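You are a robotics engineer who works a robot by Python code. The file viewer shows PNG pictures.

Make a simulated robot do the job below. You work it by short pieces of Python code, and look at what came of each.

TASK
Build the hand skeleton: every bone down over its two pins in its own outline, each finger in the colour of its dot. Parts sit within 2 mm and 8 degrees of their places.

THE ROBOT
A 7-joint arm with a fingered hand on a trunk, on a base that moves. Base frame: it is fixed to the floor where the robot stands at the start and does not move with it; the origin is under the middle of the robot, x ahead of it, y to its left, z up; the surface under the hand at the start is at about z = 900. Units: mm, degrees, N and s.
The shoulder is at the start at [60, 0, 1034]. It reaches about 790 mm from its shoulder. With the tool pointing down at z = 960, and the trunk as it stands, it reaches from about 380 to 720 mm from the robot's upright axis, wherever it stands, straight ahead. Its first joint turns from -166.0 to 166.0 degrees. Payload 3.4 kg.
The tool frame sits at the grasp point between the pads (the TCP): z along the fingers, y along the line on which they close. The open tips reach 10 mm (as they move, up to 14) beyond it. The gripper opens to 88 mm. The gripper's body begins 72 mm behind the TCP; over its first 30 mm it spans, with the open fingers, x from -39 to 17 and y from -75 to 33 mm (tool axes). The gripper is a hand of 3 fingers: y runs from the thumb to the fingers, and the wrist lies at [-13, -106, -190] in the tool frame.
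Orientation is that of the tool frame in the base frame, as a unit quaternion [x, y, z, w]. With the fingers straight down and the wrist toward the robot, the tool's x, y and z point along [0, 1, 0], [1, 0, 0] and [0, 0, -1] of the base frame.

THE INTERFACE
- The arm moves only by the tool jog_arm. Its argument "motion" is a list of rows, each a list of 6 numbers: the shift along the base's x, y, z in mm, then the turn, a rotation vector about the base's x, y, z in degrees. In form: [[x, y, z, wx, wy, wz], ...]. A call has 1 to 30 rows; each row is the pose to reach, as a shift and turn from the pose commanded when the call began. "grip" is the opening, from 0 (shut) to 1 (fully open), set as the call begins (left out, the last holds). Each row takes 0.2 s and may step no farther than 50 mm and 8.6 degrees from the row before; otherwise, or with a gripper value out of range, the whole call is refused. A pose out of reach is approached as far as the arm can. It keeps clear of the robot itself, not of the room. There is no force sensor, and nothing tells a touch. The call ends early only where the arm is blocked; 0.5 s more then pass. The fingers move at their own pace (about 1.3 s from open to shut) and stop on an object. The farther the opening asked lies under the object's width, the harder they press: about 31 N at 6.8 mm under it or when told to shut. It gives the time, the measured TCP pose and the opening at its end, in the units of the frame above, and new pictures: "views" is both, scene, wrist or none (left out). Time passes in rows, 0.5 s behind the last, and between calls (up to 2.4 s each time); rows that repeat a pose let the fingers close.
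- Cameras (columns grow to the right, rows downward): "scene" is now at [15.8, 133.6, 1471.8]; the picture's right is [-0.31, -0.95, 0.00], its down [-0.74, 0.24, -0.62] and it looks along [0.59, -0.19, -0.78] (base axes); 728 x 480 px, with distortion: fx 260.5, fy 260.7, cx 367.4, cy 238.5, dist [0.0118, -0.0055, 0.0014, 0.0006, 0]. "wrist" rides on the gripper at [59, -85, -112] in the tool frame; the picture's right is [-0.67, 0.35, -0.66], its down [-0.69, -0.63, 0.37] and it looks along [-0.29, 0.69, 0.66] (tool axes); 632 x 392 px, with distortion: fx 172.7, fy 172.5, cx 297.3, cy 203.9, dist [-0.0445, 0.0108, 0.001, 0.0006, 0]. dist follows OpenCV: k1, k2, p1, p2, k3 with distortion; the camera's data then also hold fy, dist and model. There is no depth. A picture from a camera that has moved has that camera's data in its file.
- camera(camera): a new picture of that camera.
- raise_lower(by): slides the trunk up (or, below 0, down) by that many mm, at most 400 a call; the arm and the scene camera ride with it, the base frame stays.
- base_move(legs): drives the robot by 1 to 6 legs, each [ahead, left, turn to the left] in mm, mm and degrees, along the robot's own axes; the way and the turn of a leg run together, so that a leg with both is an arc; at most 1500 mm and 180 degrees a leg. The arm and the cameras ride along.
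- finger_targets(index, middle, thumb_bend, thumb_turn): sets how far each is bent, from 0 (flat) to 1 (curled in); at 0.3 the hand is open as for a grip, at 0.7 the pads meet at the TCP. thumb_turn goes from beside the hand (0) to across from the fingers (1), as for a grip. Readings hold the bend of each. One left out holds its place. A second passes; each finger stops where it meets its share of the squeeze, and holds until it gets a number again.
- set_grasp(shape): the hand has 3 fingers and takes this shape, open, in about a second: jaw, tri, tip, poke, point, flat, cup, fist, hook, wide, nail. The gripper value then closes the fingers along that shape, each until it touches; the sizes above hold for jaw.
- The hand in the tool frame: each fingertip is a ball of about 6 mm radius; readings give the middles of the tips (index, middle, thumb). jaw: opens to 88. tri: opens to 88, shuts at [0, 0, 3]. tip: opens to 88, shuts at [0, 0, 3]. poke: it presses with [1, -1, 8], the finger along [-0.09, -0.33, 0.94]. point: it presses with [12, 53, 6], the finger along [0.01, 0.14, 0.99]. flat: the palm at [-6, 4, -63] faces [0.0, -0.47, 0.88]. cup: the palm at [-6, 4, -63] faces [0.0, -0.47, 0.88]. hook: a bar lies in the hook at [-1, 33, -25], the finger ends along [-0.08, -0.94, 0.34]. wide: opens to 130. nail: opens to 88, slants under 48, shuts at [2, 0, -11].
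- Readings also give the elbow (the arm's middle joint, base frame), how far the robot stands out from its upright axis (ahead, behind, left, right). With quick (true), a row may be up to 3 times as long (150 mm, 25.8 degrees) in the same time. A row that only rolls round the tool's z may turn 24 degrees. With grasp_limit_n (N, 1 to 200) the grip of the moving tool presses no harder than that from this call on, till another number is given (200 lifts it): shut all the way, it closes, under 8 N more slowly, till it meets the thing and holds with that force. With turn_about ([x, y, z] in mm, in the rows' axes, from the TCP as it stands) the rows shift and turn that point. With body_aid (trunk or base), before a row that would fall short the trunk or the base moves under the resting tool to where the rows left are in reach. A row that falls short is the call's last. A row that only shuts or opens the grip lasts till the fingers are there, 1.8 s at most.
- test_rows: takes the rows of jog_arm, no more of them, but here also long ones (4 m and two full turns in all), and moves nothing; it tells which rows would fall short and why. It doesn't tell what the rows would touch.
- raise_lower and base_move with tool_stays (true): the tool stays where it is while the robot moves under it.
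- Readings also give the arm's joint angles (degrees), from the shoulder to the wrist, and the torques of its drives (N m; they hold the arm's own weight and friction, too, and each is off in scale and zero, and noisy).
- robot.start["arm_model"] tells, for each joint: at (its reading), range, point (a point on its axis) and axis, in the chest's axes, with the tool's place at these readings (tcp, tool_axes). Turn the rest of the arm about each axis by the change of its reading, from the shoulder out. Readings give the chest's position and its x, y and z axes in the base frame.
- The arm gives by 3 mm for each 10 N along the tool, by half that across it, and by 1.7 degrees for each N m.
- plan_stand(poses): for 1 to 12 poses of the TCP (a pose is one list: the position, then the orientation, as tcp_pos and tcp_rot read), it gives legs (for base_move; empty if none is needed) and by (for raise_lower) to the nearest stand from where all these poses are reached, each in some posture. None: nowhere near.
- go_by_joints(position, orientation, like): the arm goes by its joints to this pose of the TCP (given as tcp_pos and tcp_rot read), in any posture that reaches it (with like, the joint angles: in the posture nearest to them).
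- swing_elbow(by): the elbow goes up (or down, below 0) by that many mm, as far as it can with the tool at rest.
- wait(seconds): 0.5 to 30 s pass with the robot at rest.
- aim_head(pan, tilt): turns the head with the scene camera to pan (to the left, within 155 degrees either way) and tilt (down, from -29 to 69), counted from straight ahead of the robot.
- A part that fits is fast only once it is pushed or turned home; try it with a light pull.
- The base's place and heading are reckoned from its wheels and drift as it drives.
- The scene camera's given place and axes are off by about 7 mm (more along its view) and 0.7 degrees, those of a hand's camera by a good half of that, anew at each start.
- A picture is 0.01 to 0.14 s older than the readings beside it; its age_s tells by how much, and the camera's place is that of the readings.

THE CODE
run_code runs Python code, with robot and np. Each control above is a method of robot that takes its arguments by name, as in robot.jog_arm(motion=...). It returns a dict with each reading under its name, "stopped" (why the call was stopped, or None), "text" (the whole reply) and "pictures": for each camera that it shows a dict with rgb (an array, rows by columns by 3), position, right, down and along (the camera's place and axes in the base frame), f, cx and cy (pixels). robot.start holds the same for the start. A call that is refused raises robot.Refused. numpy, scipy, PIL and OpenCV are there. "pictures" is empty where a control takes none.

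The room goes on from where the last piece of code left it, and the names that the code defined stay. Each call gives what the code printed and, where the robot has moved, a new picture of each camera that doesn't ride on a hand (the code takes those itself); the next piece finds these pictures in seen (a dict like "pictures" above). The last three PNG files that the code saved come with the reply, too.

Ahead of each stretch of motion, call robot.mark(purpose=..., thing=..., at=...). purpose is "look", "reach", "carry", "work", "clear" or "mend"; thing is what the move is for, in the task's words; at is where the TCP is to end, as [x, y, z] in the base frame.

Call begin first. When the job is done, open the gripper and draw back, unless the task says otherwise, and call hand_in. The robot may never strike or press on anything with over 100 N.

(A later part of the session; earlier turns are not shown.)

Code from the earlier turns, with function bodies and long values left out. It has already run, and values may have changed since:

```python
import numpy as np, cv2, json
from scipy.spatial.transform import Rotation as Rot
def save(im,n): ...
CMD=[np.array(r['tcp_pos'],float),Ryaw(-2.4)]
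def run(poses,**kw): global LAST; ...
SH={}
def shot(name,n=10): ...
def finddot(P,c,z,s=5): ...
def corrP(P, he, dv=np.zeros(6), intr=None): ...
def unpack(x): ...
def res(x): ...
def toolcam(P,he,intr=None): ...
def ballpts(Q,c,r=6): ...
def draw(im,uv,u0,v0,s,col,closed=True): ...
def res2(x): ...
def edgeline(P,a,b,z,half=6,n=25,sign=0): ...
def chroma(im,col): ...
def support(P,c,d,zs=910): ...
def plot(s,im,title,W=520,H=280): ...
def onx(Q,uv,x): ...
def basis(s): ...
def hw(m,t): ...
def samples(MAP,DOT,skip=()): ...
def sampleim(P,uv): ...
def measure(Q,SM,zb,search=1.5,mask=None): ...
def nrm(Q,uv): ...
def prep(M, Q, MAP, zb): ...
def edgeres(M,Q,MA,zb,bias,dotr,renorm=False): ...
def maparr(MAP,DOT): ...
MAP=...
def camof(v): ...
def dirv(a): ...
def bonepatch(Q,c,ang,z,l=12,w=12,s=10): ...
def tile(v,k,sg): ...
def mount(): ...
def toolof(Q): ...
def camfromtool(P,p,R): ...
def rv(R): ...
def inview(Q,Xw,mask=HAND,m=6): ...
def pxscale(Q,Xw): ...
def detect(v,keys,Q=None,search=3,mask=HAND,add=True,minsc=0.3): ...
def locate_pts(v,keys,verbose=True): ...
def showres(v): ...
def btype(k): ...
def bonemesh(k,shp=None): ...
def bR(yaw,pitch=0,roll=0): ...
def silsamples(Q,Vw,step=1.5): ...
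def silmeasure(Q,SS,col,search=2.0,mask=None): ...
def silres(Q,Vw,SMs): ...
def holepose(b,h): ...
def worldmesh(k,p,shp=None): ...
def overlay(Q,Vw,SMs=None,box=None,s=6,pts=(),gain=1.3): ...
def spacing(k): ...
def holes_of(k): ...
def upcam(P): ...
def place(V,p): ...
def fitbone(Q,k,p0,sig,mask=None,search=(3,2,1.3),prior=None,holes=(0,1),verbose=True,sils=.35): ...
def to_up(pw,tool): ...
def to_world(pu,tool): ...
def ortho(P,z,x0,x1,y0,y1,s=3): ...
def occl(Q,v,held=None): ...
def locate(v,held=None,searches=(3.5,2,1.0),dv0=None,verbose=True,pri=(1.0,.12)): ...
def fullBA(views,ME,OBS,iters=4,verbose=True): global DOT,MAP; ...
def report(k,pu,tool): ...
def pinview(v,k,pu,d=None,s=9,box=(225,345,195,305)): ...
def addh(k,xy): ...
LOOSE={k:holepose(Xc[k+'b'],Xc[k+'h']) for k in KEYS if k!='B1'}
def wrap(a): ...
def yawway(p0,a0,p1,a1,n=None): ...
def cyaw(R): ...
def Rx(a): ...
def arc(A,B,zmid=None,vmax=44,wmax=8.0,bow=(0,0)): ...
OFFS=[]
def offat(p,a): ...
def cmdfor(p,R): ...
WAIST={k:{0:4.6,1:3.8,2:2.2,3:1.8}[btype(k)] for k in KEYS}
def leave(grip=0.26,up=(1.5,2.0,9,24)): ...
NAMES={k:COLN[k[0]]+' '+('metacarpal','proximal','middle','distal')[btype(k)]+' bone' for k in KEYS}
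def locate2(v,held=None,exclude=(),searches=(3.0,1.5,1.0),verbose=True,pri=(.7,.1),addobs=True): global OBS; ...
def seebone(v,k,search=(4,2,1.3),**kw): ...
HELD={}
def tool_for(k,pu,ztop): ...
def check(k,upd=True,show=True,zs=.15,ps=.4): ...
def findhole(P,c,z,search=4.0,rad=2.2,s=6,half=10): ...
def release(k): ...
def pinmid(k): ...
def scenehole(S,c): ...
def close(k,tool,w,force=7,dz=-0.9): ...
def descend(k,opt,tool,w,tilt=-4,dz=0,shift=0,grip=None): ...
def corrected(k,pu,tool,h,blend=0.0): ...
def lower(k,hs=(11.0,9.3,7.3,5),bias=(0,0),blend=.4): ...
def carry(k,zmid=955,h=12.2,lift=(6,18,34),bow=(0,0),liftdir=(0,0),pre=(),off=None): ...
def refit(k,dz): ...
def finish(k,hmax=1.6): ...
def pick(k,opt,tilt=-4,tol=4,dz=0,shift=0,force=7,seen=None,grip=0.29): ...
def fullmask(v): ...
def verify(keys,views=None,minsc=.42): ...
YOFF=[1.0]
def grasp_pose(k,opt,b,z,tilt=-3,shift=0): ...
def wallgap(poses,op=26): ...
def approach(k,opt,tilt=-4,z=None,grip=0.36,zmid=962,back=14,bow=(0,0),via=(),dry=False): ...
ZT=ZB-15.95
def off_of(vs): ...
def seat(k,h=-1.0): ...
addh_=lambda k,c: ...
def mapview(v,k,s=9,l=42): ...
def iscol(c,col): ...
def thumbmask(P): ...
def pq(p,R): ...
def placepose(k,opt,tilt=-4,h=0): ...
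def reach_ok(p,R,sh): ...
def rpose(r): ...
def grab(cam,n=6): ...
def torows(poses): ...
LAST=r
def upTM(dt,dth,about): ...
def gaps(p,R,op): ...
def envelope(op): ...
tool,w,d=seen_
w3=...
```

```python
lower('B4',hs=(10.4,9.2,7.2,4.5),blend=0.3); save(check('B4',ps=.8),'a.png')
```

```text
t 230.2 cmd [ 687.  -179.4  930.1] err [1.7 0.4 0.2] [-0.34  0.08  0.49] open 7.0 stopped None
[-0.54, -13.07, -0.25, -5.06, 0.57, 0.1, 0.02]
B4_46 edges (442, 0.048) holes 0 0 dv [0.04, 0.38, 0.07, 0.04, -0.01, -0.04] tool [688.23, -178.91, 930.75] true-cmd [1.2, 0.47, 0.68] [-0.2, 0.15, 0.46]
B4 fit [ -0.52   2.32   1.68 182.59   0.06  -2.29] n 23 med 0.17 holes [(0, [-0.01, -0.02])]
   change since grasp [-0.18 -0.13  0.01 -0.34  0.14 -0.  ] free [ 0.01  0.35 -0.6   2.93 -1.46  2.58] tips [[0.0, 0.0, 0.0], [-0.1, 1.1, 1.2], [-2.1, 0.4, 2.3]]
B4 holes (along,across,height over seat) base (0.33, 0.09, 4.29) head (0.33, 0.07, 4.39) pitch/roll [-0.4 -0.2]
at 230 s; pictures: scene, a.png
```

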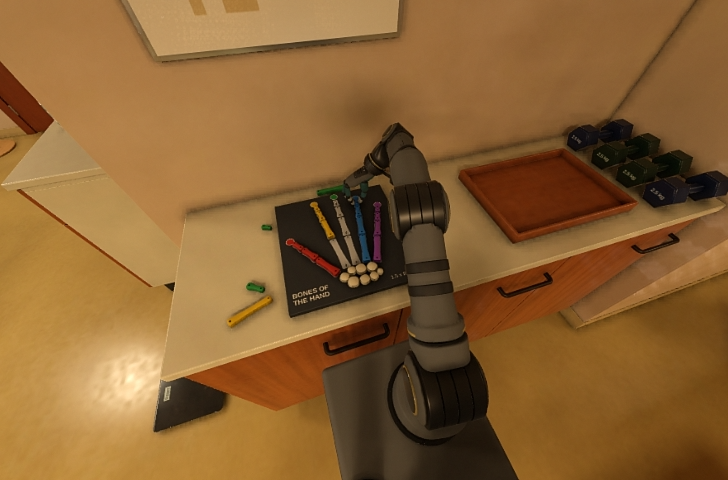

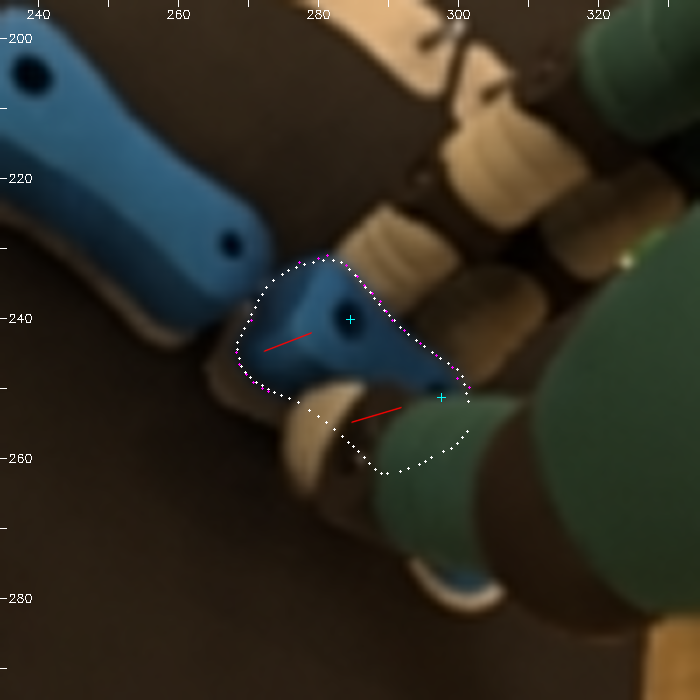

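```python
RELG=0.25; finish('B4')
```

```text
t 231.2 cmd [ 687.  -179.4  924.7] err [1.9 1.6 2.8] [-0.34  0.08  0.49] open 8.0 stopped None
[-0.75, -11.04, -0.31, -4.42, 0.33, 0.21, 0.06]
B4_47 edges (426, 0.047) holes 0 0 dv [0.28, -0.41, -0.45, 0.01, 0.03, -0.04] tool [688.32, -178.83, 926.64] true-cmd [1.29, 0.55, 1.91] [-0.23, 0.09, 0.48]
B4 fit [ -0.71   2.22   1.67 182.34  -0.01  -2.27] n 20 med 0.2 holes [(0, [-0.01, -0.03])]
   change since grasp [-0.37 -0.24  0.01 -0.59  0.07  0.02] free [ 0.01  0.45 -0.34  3.21 -0.55  2.98] tips [[0.0, 0.0, 0.0], [0.0, 0.9, 0.0], [-1.5, -1.2, 0.3]]
B4 holes (along,across,height over seat) base (0.6, 0.31, 0.17) head (0.6, 0.24, 0.3) pitch/roll [-0.5 -0.2]
t 232.5 cmd [ 687.  -179.4  948.7] err [3.1 2.  0.1] [-0.34  0.08  0.49] open 21.2 stopped None
B4r edges (468, 0.047) holes 0 0 dv [-0.47, 1.01, -0.03, -0.03, 0.03, -0.07] tool [688.58, -177.02, 948.78] true-cmd [1.55, 2.37, 0.06] [-0.19, 0.12, 0.47]
placed B4 offset [ 0.54 -0.11  0.29] 14
at 233 s; pictures: scene, a.png
```

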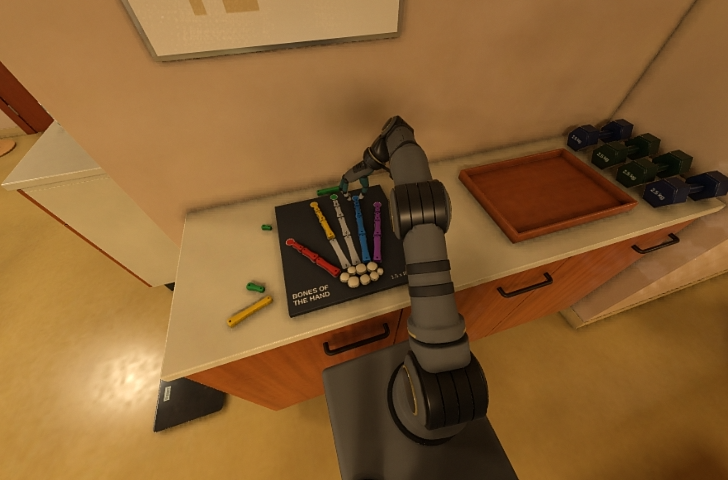

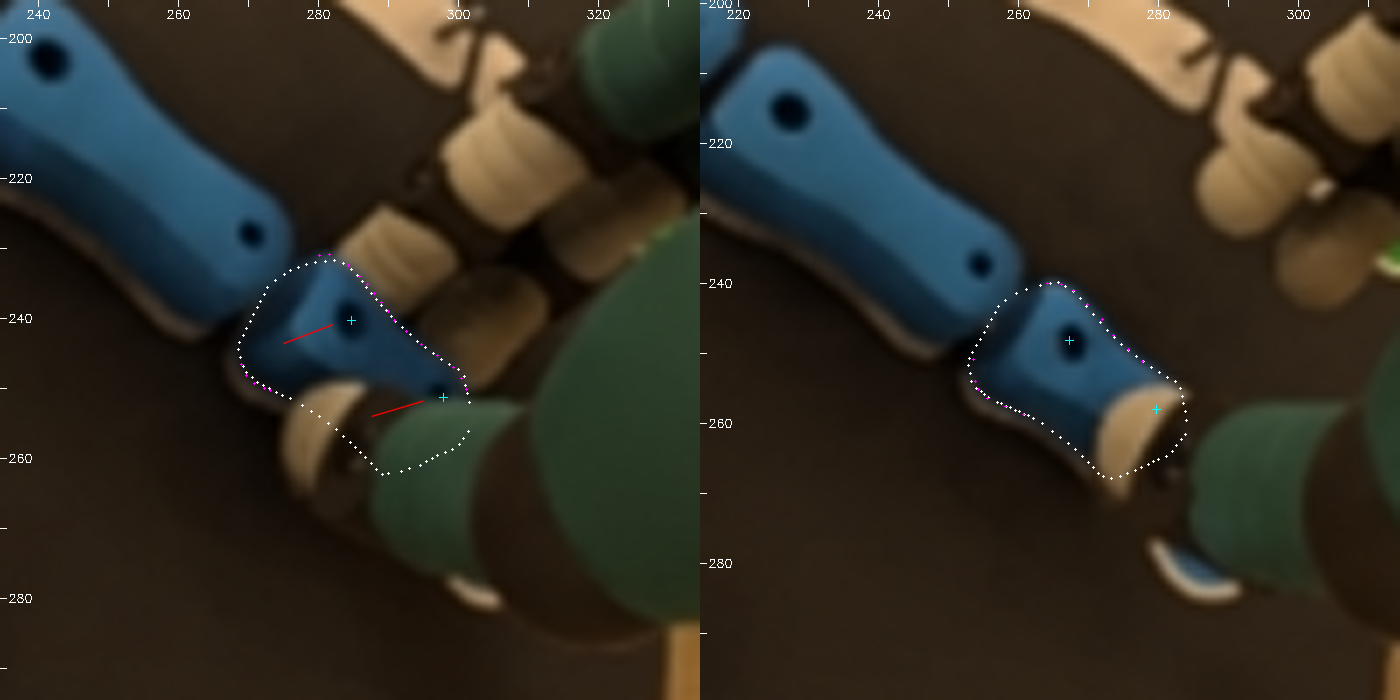

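```python
OFFC=np.array([2.0,1.2,0.5]); YOFF[0]=-0.8
for k in('B1','G1','Y1','P1'): print(k,(pinmid(k)+dirv(MAP[k][2])*WAIST[k]).round(1),bonemesh(k)[:,2,1].round(1))
print(gaps(*grasp_pose('G1','L',LOOSE['G1'],ZT+11,-3.5),18))
approach('G1','L',tilt=-3.5,grip=0.20,zmid=955,back=10); shot('G1a'); seen_=seebone('G1a','G1',search=(4,2,1.3)); print(LAST['fingertips'])
save(overlay(camof('G1a'),place(bonemesh('G1'),seen_[1]),seen_[2],(215,335,180,300),7,place(holes_of('G1'),seen_[1])),'a.png')
```

```text
B1 [ 524.3 -146.3] [ 8.3 10.1  9.8  8.6  7.8  7.3  7.3  7.6  8.4  8.6  5.8]
G1 [ 537.1 -113.5] [8.1 9.9 9.7 8.6 7.8 7.3 7.2 7.5 8.4 8.6 5.8]
Y1 [537.1 -78.7] [ 8.2 10.   9.8  8.5  7.7  7.2  7.3  7.6  8.3  8.6  5.7]
P1 [ 514.8 -179.4] [8.1 9.9 9.7 8.6 7.8 7.3 7.3 7.6 8.4 8.6 5.8]
[ 19.4  19.4   9.3   9.3   1.6   1.6  11.3  11.3  98.9 108.5  58.9  12.5  14.3  12.6  14.4]
rows 12 wall gap [11.4  4. ]
t 235.5 cmd [ 777.7 -122.5  942.6] err [1.6 0.3 2.3] [-0.05 -0.14  0.35] open 17.7 stopped None
G1a edges (167, 0.052) holes 0 0 dv [0.39, 0.93, -0.33, -0.06, 0.0, 0.06] tool [779.45, -121.25, 944.3] true-cmd [1.71, 1.23, 1.7] [0.04, -0.17, 0.28]
G1 fit [ 790.09 -129.49  913.34   86.96   -0.     -0.  ] n 81 med 0.12 holes [(1, [-0.06, -0.04])]
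   moved [-0.03 -0.05  0.02]
[[4.5, 14.2, 2.7], [-9.6, 15.6, 3.1], [-0.1, -14.8, 2.7]]
at 235 s; pictures: scene, a.png
```

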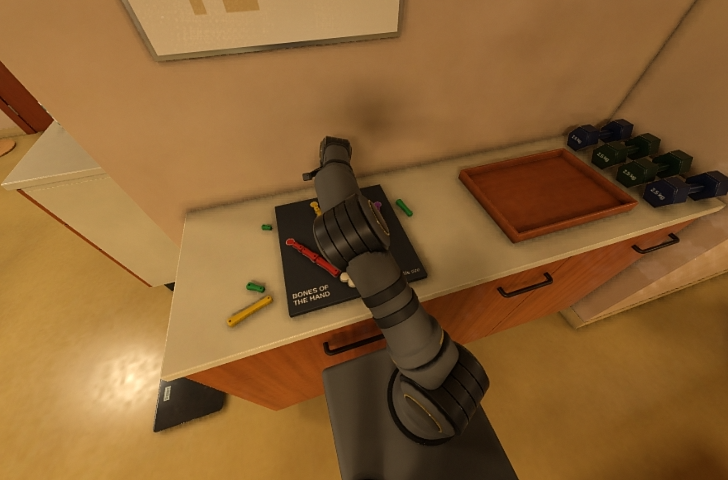

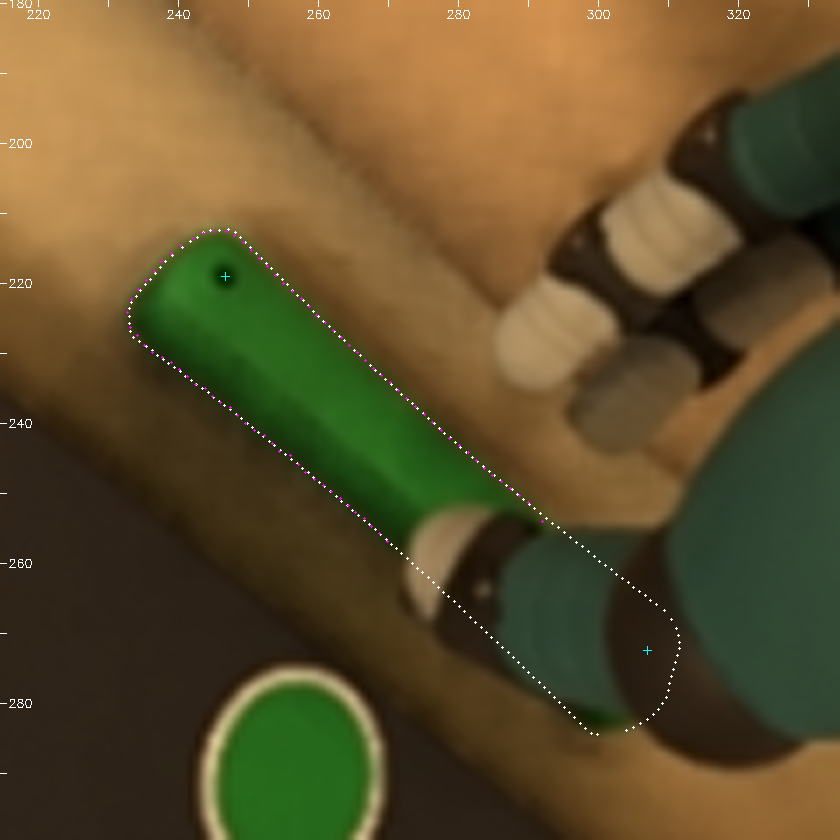

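```python
tool,w,d=seen_; LOOSE['G1']=w[:4].copy(); YOFF[0]=-0.4; off=np.array([2.0,1.2,1.0])
p,R=grasp_pose('G1','L',w,ZT+22,-3.8); Rc=R@tool[1].T@CMD[1]; pc=p-off; c0=CMD[0].copy(); h=c0[2]-pc[2]
robot.mark(purpose='reach',thing=NAMES['G1'],at=(p-[0,0,11]).round().tolist())
r=run([(c0+(pc-c0)*[.55,.55,.25],Rc),(c0+(pc-c0)*[.9,.9,.6],Rc),(pc+[0,0,2],Rc),(pc,Rc)]); print(r['fingertips'],r['joint torques'])
shot('G1m'); seen_=seebone('G1m','G1'); tool,w,d=seen_; print(to_up(w,tool).round(2),gaps(*tool,18)); print(tool[0]-p)
```

```text
t 236.6 cmd [ 788.1 -123.1  921.1] err [1.3 1.9 0.2] [-0.09 -0.18  0.09] open 17.7 stopped None
[[4.5, 14.2, 2.7], [-9.6, 15.6, 3.1], [-0.1, -14.8, 2.7]] [0.13, -12.09, -2.7, -5.33, 0.2, -0.49, 0.01]
G1m edges (121, 0.061) holes 0 0 dv [0.49, 0.33, -0.37, -0.0, 0.02, -0.2] tool [789.98, -121.16, 921.5] true-cmd [1.88, 1.92, 0.4] [-0.03, -0.16, 0.15]
G1 fit [ 790.08 -129.34  913.34   86.98   -0.      0.  ] n 83 med 0.11 holes [(1, [-0.02, -0.0])]
   moved [-0.02  0.15  0.02]
[-8.16 -0.01 -8.18  0.15 -0.08  3.79] [ 19.2  19.2   9.1   9.2   1.5   1.6  11.4  11.5  99.1 109.2  59.4  12.6  14.6  12.8  14.8]
[-0.12233281  0.72333056 -0.59629042]
at 237 s; pictures: scene
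```

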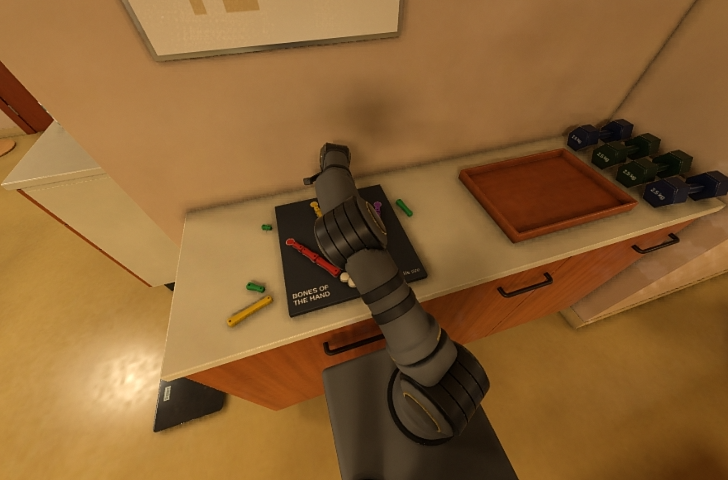

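```python
dz=ZT+11.3-tool[0][2]-0.2; c0=CMD[0].copy()
r=run([(c0+[0,0,dz*f],CMD[1]) for f in(.4,.8,1)]); print(r['fingertips'],r['joint torques'])
shot('G1b'); seen_=seebone('G1b','G1'); tool,w,d=seen_; print(to_up(w,tool).round(2),((np.array(r['fingertips'])@tool[1].T+tool[0])[:,2]-ZT).round(1))
a=overlay(camof('G1b'),place(bonemesh('G1'),w),d,(235,335,195,295),7,place(holes_of('G1'),w)); save(a,'a.png')
assert tool[0][2]-ZT<12.0 and np.linalg.norm(w[:2]-LOOSE['G1'][:2])<2
save(np.hstack([a,close('G1',tool,w,7,dz=0.0)]),'a.png')
```

```text
t 237.5 cmd [ 788.1 -123.1  910.8] err [0.8 1.7 0.8] [-0.02 -0.1   0.26] open 17.7 stopped None
[[4.5, 14.2, 2.7], [-9.6, 15.6, 3.1], [-0.1, -14.8, 2.7]] [0.13, -11.82, -2.58, -4.26, 0.1, -0.3, -0.02]
G1b edges (111, 0.059) holes 0 0 dv [0.48, -0.7, -0.15, -0.06, 0.02, -0.02] tool [789.63, -121.49, 911.32] true-cmd [1.53, 1.59, 0.53] [-0.05, -0.15, 0.18]
G1 fit [ 790.44 -129.38  913.34   87.65   -0.     -0.  ] n 64 med 0.18 holes [(1, [0.0, -0.03])]
   moved [0.34 0.11 0.69]
[-7.84 -1.37  1.93  0.78 -0.14  3.78] [9.5 9.2 7.6]
t 238.8 cmd [ 788.1 -123.1  910.8] err [0.6 1.5 0.5] [-0.02 -0.1   0.26] open 9.9 stopped None
[[5.4, 11.2, 3.0], [-9.1, 12.1, 3.4], [0.0, -12.3, 3.3]] [-0.01, -11.79, -2.76, -4.7, 0.12, -0.3, 0.02]
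G1c edges (113, 0.055) holes 0 0 dv [0.47, -0.67, -0.17, -0.05, 0.01, -0.02] tool [789.43, -121.65, 911.08] true-cmd [1.33, 1.43, 0.29] [-0.04, -0.11, 0.17]
G1 fit [-7.9  -0.22  2.12  1.21 -0.17  3.74] n 63 med 0.1 holes [(1, [-0.04, -0.03])]
G1 fit [-7.93 -0.27  1.86  1.25 -0.51  3.31] n 64 med 0.1 holes [(1, [-0.0, -0.01])]
   tip heights over the counter [8.7 8.4 6.9]
at 239 s; pictures: scene, a.png
```

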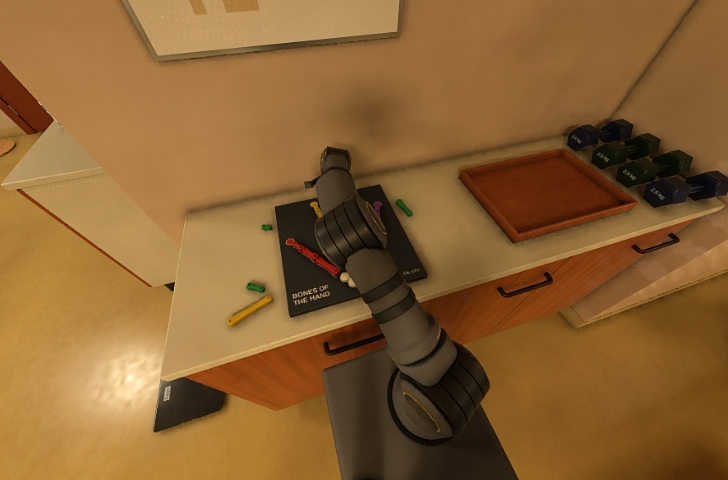

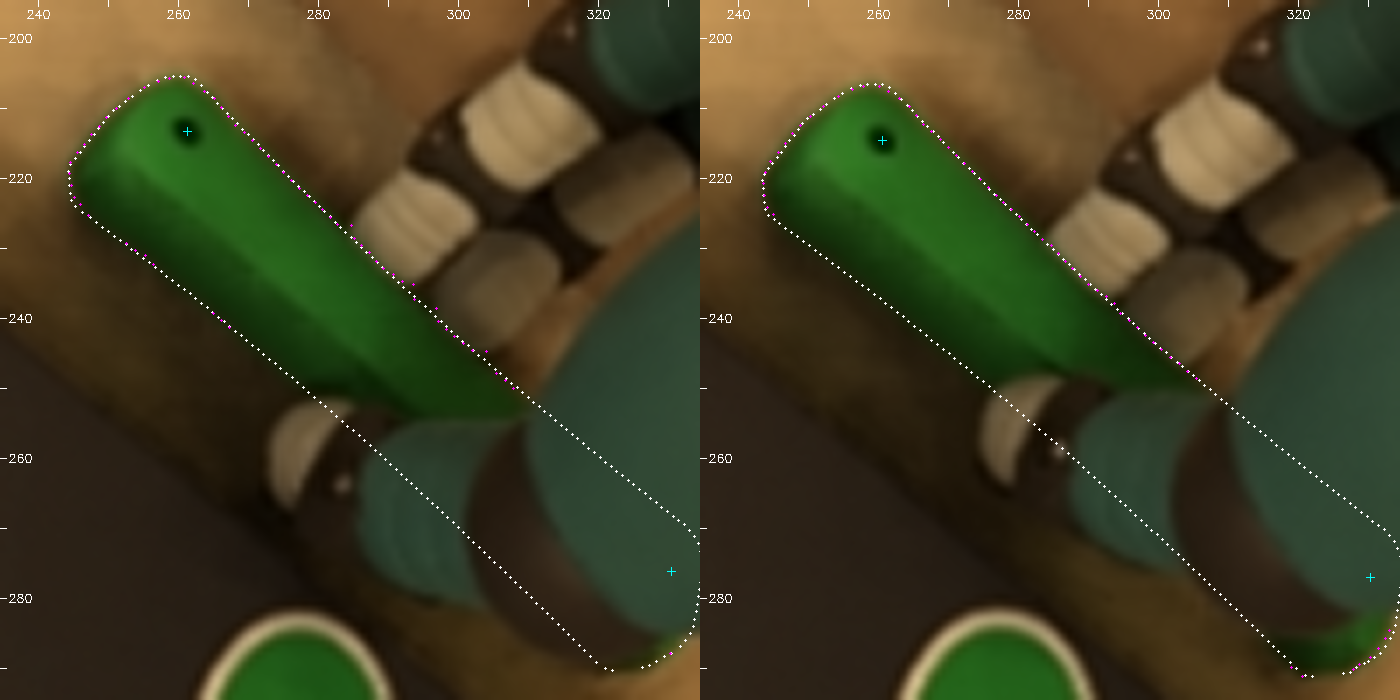

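```python
OFFB=np.array([1.5,1.2,0.0]); carry('G1',zmid=960,liftdir=(-12,0),lift=(6,20,38)); save(check('G1'),'b.png')
```

```text
t 243.3 cmd [ 537.5 -114.9  939.4] err [0.9 2.  0.4] [-0.15 -0.18  0.28] open 9.4 stopped None
[[5.4, 11.2, 3.0], [-9.1, 12.1, 3.4], [0.0, -12.3, 3.3]] [0.36, -8.37, -5.93, -2.63, -0.33, -0.21, 0.01]
G1_48 edges (394, 0.059) holes 0 0 dv [0.56, 0.6, 0.06, 0.07, -0.04, -0.18] tool [539.35, -113.28, 940.45] true-cmd [1.88, 1.62, 1.1] [-0.07, -0.2, 0.27]
G1 fit [-7.87  0.47  2.04  0.59 -2.24  3.32] n 71 med 0.15 holes [(1, [0.07, -0.15])]
   change since grasp [ 0.02  0.69 -0.08 -0.62 -2.07 -0.42] free [ 0.01  0.9  -0.1  -0.78 -2.03 -2.05] tips [[0.0, 0.0, 0.0], [0.0, 0.0, 0.0], [0.0, 0.0, 0.0]]
G1 holes (along,across,height over seat) base (0.42, 1.54, 11.56) head (0.36, 0.74, 14.76) pitch/roll [-2.1 -0.6]
at 243 s; pictures: scene, b.png
```

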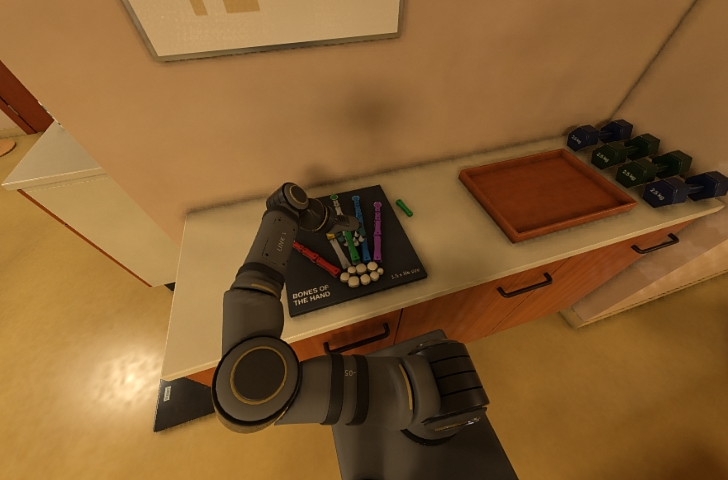

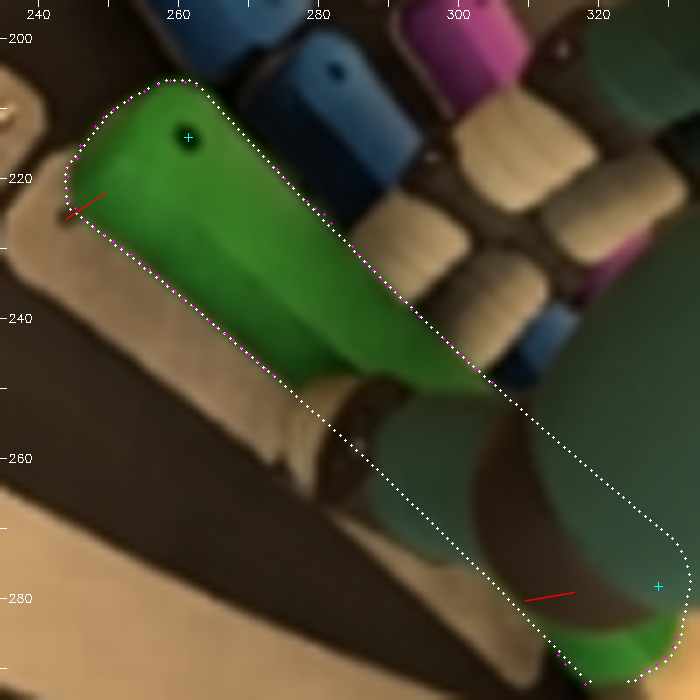

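```python
P=SH[HELD['v']]; pf,d=fitbone(upcam(P),'G1',HELD['pu'],[5,5,.4,8,3,1.5],thumbmask(P),search=(1.5,1.2))
HELD['pu0']=pf.copy(); HELD['pu']=pf.copy(); report('G1',pf,HELD['tool'])
lower('G1',hs=(12.2,11.3,10.8),blend=0.2); save(check('G1',ps=1.5),'a.png')
```

```text
G1 fit [-7.85  0.7   1.95  0.63 -2.67  1.56] n 75 med 0.13 holes [(1, [0.05, -0.02])]
G1 holes (along,across,height over seat) base (0.46, 1.71, 11.13) head (0.37, 1.01, 14.97) pitch/roll [-2.6 -2.4]
t 244.2 cmd [ 537.  -116.   936.9] err [1.7 1.3 0.3] [ 0.19 -0.06  0.34] open 9.4 stopped None
[0.3, -8.33, -5.87, -2.77, -0.33, -0.15, 0.0]
G1_49 edges (392, 0.066) holes 0 0 dv [1.19, 0.43, 0.01, 0.11, -0.09, -0.03] tool [539.43, -115.15, 937.42] true-cmd [2.45, 0.83, 0.48] [0.12, -0.11, 0.4]
G1 fit [-7.85  0.78  1.93  0.45 -2.66  1.48] n 69 med 0.1 holes [(1, [0.06, 0.01])]
   change since grasp [ 0.    0.08 -0.02 -0.17  0.01 -0.07] free [ 0.01  0.89 -0.18 -0.88 -2.02 -1.85] tips [[0.0, 0.0, 0.0], [0.0, 0.0, 0.0], [0.0, 0.0, 0.0]]
G1 holes (along,across,height over seat) base (0.69, -0.58, 10.5) head (0.69, -0.63, 10.32) pitch/roll [0.1 0.1]
at 244 s; pictures: scene, a.png
```

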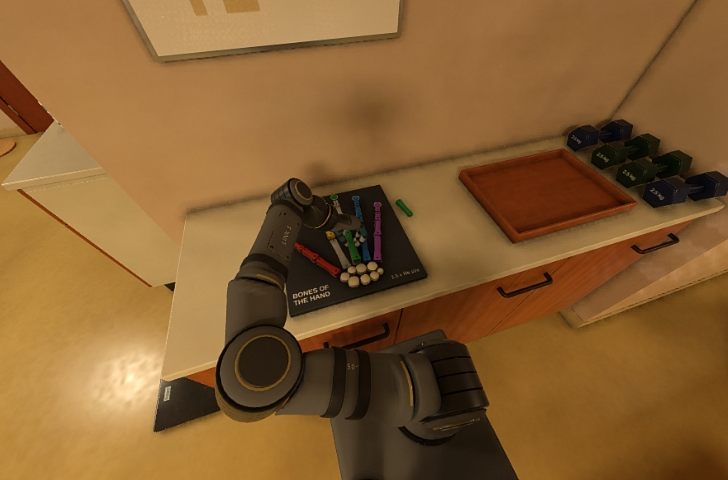

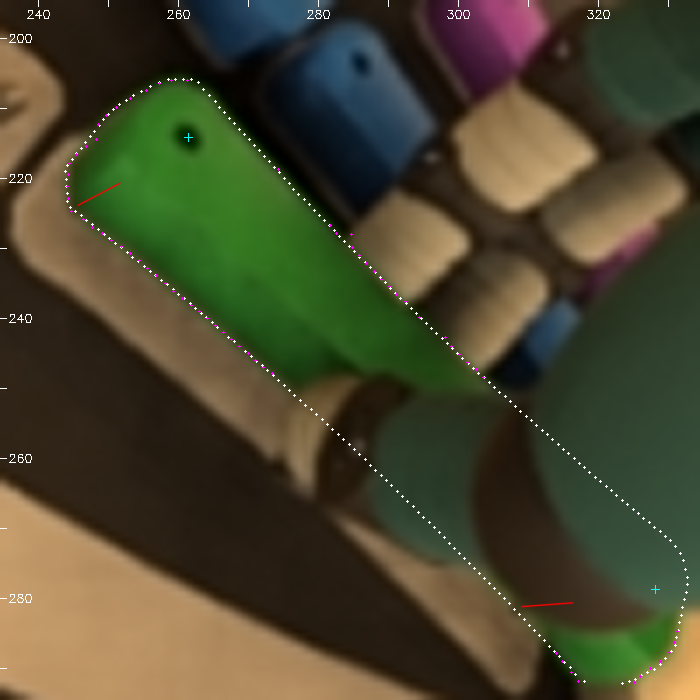

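```python
lower('G1',hs=(10.2,9.6,8.6,7.0,4.5),blend=0.25); save(check('G1',ps=1.5),'a.png')
```

```text
t 245.7 cmd [ 536.6 -115.4  931.2] err [0.9 0.9 0.7] [0.28 0.06 0.31] open 9.3 stopped None
[-0.11, -8.09, -5.8, -2.02, -0.38, 0.0, -0.01]
G1_50 edges (359, 0.06) holes 0 0 dv [0.32, 0.45, -0.25, 0.07, -0.03, -0.08] tool [538.53, -114.31, 931.46] true-cmd [1.97, 1.13, 0.29] [0.18, -0.08, 0.36]
G1 fit [-7.89  0.75  1.9   0.77 -4.74  1.5 ] n 72 med 0.12 holes [(1, [0.05, 0.01])]
   change since grasp [-0.04  0.05 -0.05  0.14 -2.06 -0.06] free [-0.11  0.74 -0.41 -0.7  -3.99 -1.79] tips [[0.0, 0.0, 0.0], [0.1, -0.3, 0.6], [0.0, 0.0, 0.0]]
G1 holes (along,across,height over seat) base (-0.27, -0.08, 2.89) head (-0.32, 0.4, 5.93) pitch/roll [-2.   0.1]
at 246 s; pictures: scene, a.png
```

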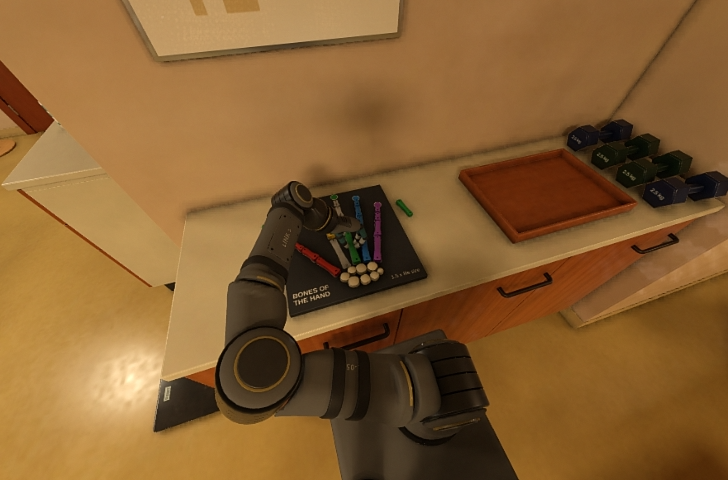

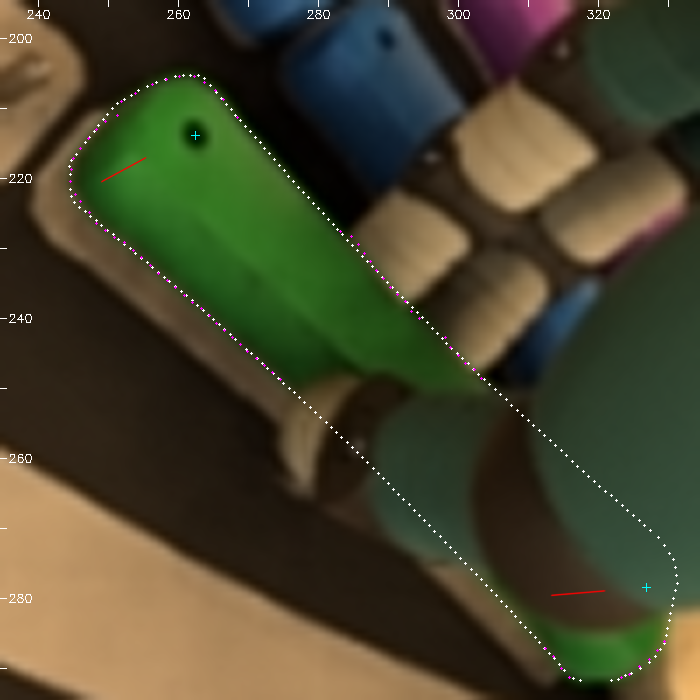

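```python
c0=CMD[0].copy(); Rl=Rot.from_rotvec(np.radians(1.0)*np.r_[-dirv(MAP['G1'][2])[1],dirv(MAP['G1'][2])[0],0]).as_matrix()@CMD[1]
print((Rl@CMD[1].T@np.r_[dirv(MAP['G1'][2]),0]))
r=run([(c0+[0,0,-3.0],Rl),(c0+[0,0,-5.8],Rl)]); print(r['joint torques']); HELD['pu0'][4]=-3.6; save(check('G1',upd=False,ps=2),'a.png')
```

```text
[ 0.99837663 -0.0542174  -0.01745241]
t 246.4 cmd [ 536.6 -115.4  925.4] err [2.7 1.6 2.2] [-0.32 -0.35  0.43] open 9.5 stopped None
[0.77, -7.7, -4.84, -1.9, -0.05, -0.29, 0.07]
G1_51 edges (334, 0.07) holes 0 0 dv [-0.06, 0.39, -0.36, 0.09, -0.09, -0.01] tool [539.33, -114.47, 927.57] true-cmd [2.76, 0.96, 2.2] [-0.3, -0.42, 0.39]
G1 fit [-8.01  0.99  1.92  0.54 -3.76  1.45] n 64 med 0.16 holes [(1, [0.08, -0.0])]
   change since grasp [-0.16  0.3  -0.03 -0.08 -0.16 -0.1 ] free [-0.32  0.87 -0.55 -1.02 -2.84 -1.83] tips [[0.0, 0.0, 0.0], [0.7, -0.7, -0.8], [0.0, 0.0, 0.0]]
G1 holes (along,across,height over seat) base (0.41, 0.21, 0.29) head (0.41, 0.38, 0.93) pitch/roll [-0.4 -0.4]
at 246 s; pictures: scene, a.png
```

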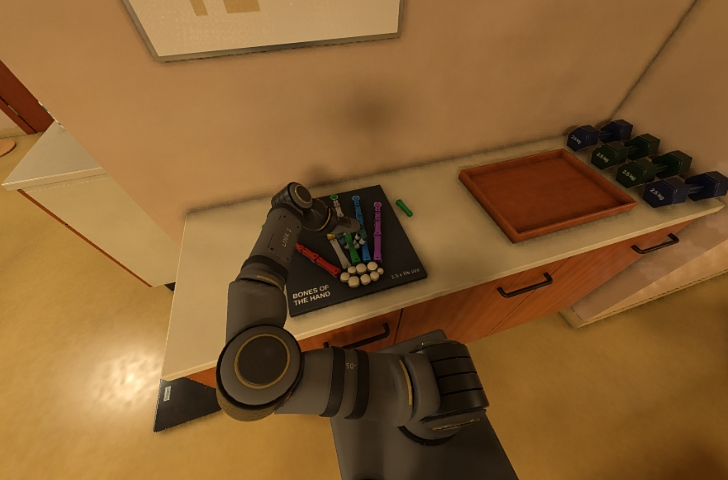

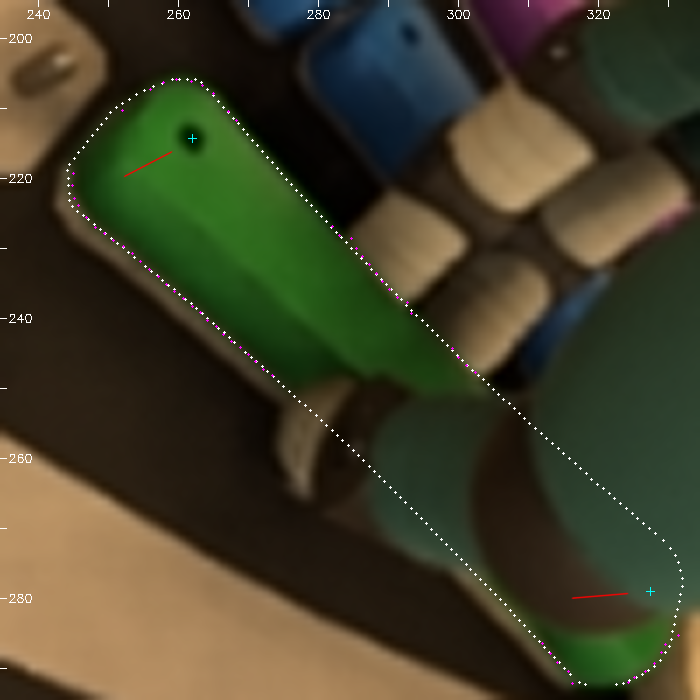

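```python
RELG=0.21; save(release('G1'),'a.png'); RELG=0.27
save(cv2.resize(SH['G1r']['rgb'],None,fx=2,fy=2,interpolation=cv2.INTER_CUBIC),'b.png'); print(LAST['joint angles'])
```

```text
t 247.7 cmd [ 536.6 -115.4  949.4] err [ 1.9  1.1 -0.5] [-0.2  -0.35  0.42] open 18.5 stopped None
G1r edges (368, 0.068) holes 0 0 dv [0.57, 0.5, -0.03, -0.03, -0.02, -0.02] tool [539.15, -114.84, 949.68] true-cmd [2.58, 0.6, 0.31] [-0.24, -0.45, 0.33]
placed G1 offset [ 0.28 -0.2   0.01] 70
[-81.7, 65.2, -91.0, 101.7, 27.0, 78.2, 76.2]
at 248 s; pictures: scene, a.png, b.png
```

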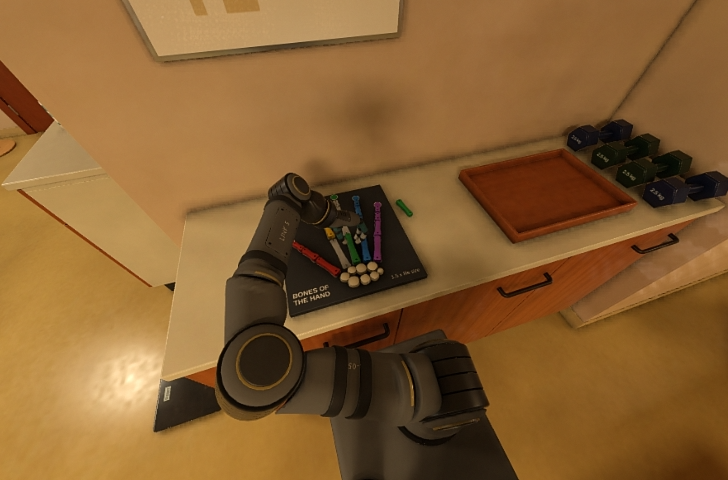

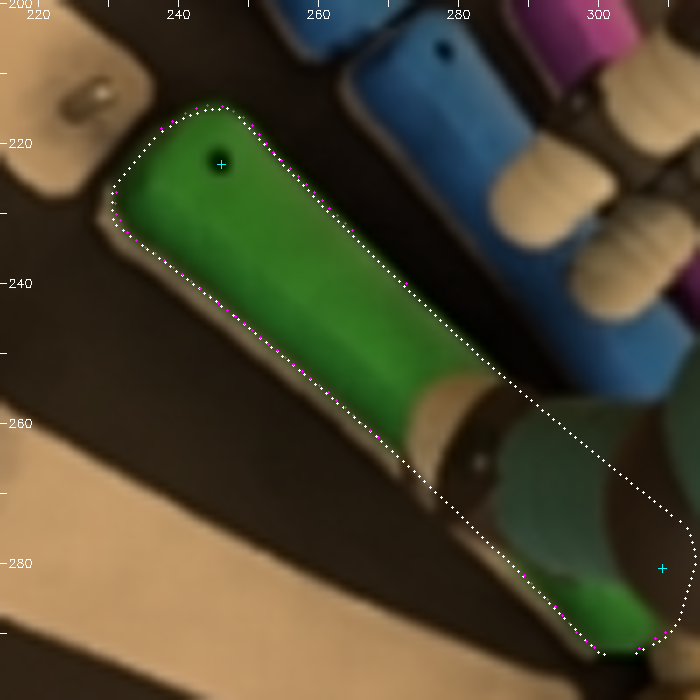

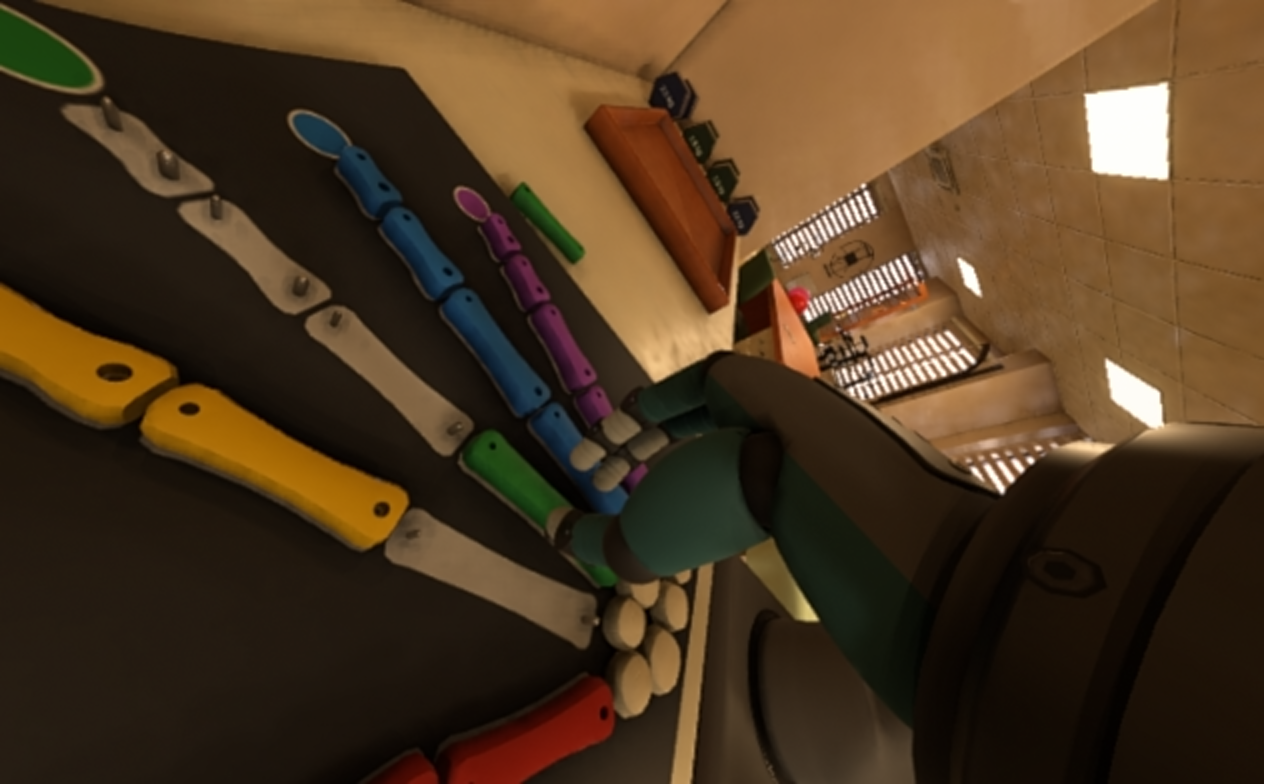

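```python
YOFF[0]=0.8; OFFC=np.array([1.9,0.9,0.4])
approach('G2','R',tilt=-3.3,grip=0.29,zmid=955); shot('G2a'); seen_=seebone('G2a','G2',search=(5,3,1.5,1.3))
save(overlay(camof('G2a'),place(bonemesh('G2'),seen_[1]),seen_[2],(225,335,190,300),7,place(holes_of('G2'),seen_[1])),'a.png')
print(bonemesh('G2')[:,2,1].round(1))
```

```text
rows 6 wall gap [128.6   8. ]
t 249.5 cmd [ 624.9 -303.1  942.7] err [ 1.1  1.6 -0.3] [ 0.04 -0.15  0.21] open 25.1 stopped None
G2a edges (35, 0.034) holes 0 0 dv [0.33, -0.14, 0.38, -0.01, -0.01, 0.0] tool [626.29, -302.41, 943.29] true-cmd [1.41, 0.68, 0.59] [0.03, -0.21, 0.36]
G2 fit [ 630.57 -316.17  912.94 -170.83    0.     -0.  ] n 77 med 0.11 holes [(0, [-0.02, 0.07])]
   moved [-0.38 -1.27  0.47]
[7.6 9.4 9.3 8.4 7.5 7.  7.  7.3 8.1 8.5 5.6]
at 249 s; pictures: scene, a.png
```

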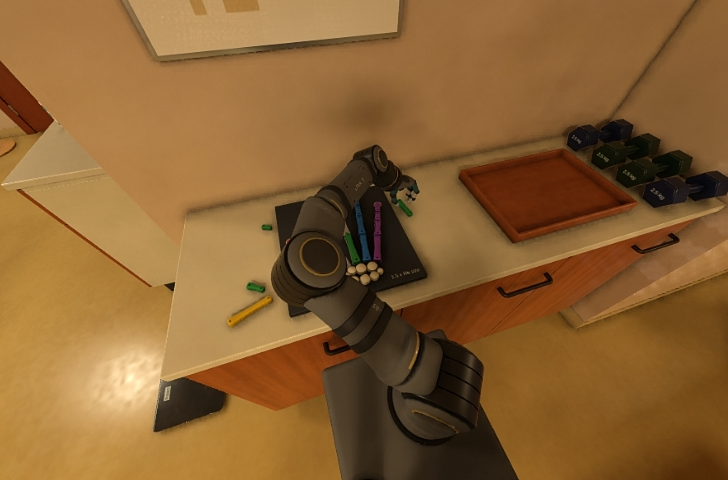

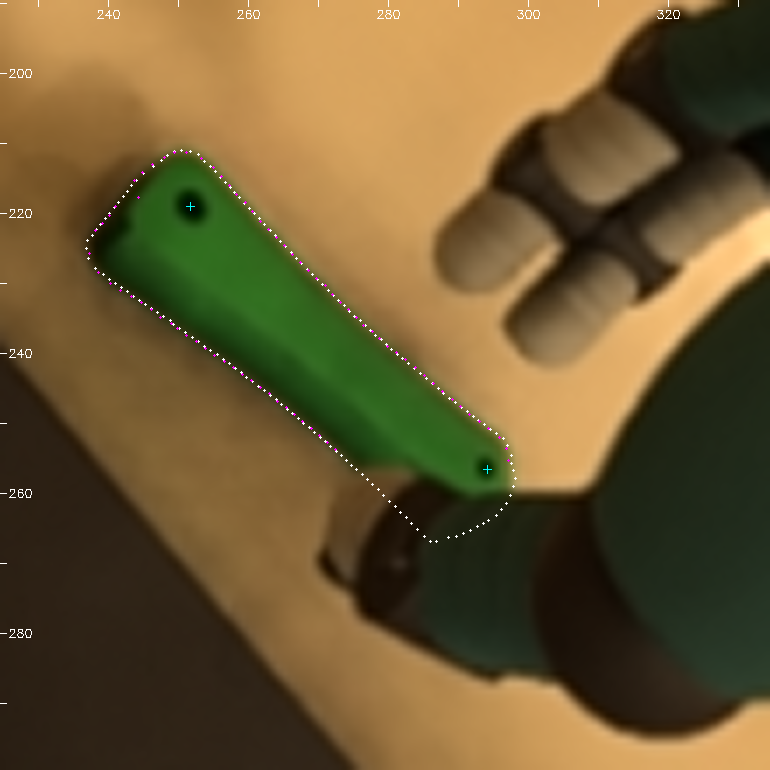

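```python
pick('G2','R',tilt=-3.3,dz=-0.6,force=7,seen=seen_,grip=None)
```

```text
t 250.8 cmd [ 626.8 -318.1  910.6] err [1.  0.1 0.6] [ 0.01 -0.29  0.36] open 25.1 stopped None
[[5.2, 18.6, 3.8], [-9.4, 18.0, 3.5], [0.2, -18.2, 2.6]] [0.28, -9.2, -5.77, -2.85, -0.11, -0.39, 0.02]
G2b edges (33, 0.041) holes 0 0 dv [0.42, 0.34, -0.23, 0.02, -0.01, 0.0] tool [628.82, -317.89, 911.63] true-cmd [2.03, 0.24, 1.07] [-0.16, -0.48, 0.4]
G2 fit [ 630.48 -316.22  912.94 -170.75    0.      0.  ] n 51 med 0.09 holes [(0, [0.0, -0.05])]
   moved [-0.09 -0.05  0.08]
   in hand before closing [   1.91    1.3     1.38 -179.95   -0.23   -3.53]
t 252.3 cmd [ 626.8 -318.1  909.7] err [1.4 0.5 1. ] [ 0.14 -0.51  0.37] open 9.4 stopped None
[[5.0, 9.4, 4.3], [-10.5, 10.1, 2.9], [0.4, -14.4, 1.7]] [0.35, -8.9, -5.39, -2.39, -0.19, -0.19, -0.02]
G2c edges (34, 0.048) holes 0 0 dv [0.43, 0.27, -0.31, 0.01, -0.01, 0.0] tool [629.21, -317.54, 911.07] true-cmd [2.42, 0.6, 1.34] [-0.08, -0.51, 0.41]
G2 fit [   1.1     2.      1.94 -179.05   -0.26   -3.46] n 62 med 0.18 holes [(0, [-0.05, 0.02])]
G2 fit [   1.48    3.07    3.45 -179.15   -0.18   -3.53] n 62 med 0.13 holes [(0, [0.0, 0.02])]
   tip heights over the counter [7.3 8.6 8.4]
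at 252 s; pictures: scene, a.png
```

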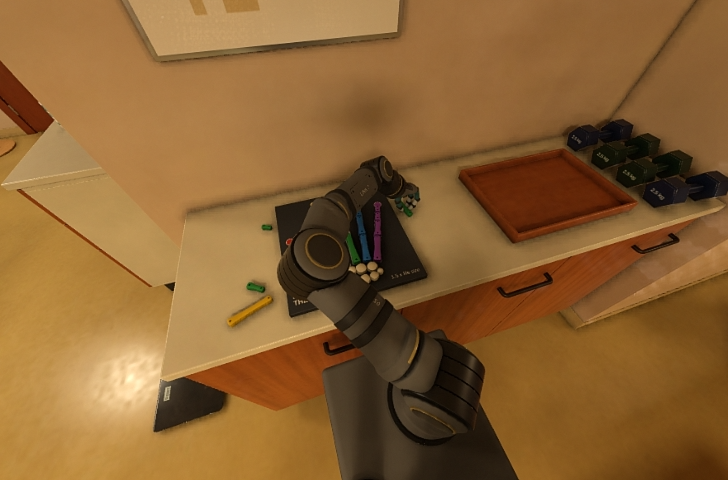

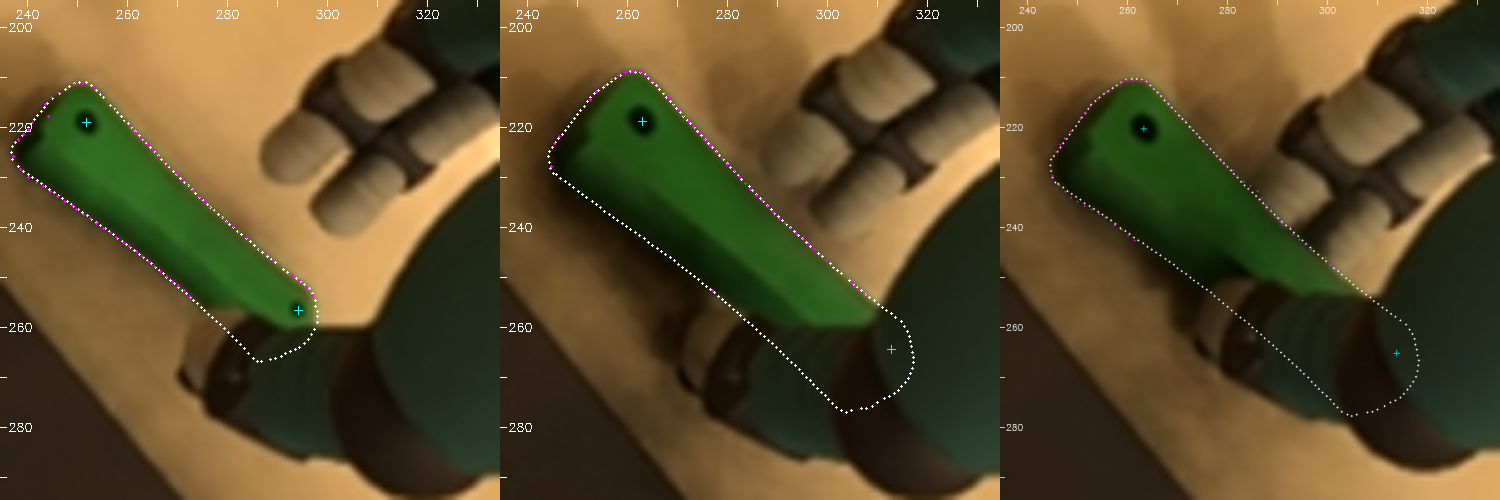

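```python
OFFB=np.array([1.4,0.9,0.2]); carry('G2',zmid=960); save(check('G2',ps=.8),'b.png')
```

```text
t 258.6 cmd [ 617.8 -116.8  939.1] err [ 3.6  1.7 -0.5] [0.16 0.21 0.26] open 9.3 stopped None
[[4.4, 8.9, 4.7], [-10.5, 10.1, 2.9], [-0.5, -12.6, 1.9]] [-0.03, -11.72, -1.12, -4.78, 0.42, 0.15, -0.02]
G2_52 edges (170, 0.044) holes 0 0 dv [-0.3, 0.52, 0.26, 0.03, 0.03, -0.06] tool [619.92, -115.52, 939.34] true-cmd [2.09, 1.24, 0.26] [0.22, 0.21, 0.17]
G2 fit [   0.89    2.05    1.97 -177.18    0.29   -3.52] n 60 med 0.11 holes [(0, [-0.04, 0.03])]
   change since grasp [-0.21  0.05  0.03  1.88  0.55 -0.07] free [-0.38 -0.42 -0.61  1.83  0.39  0.16] tips [[-0.6, -0.5, 0.4], [0.0, 0.0, 0.0], [-0.9, 1.8, 0.2]]
G2 holes (along,across,height over seat) base (0.89, -0.56, 12.52) head (0.86, 1.21, 12.03) pitch/roll [0.5 0.2]
at 259 s; pictures: scene, b.png
```

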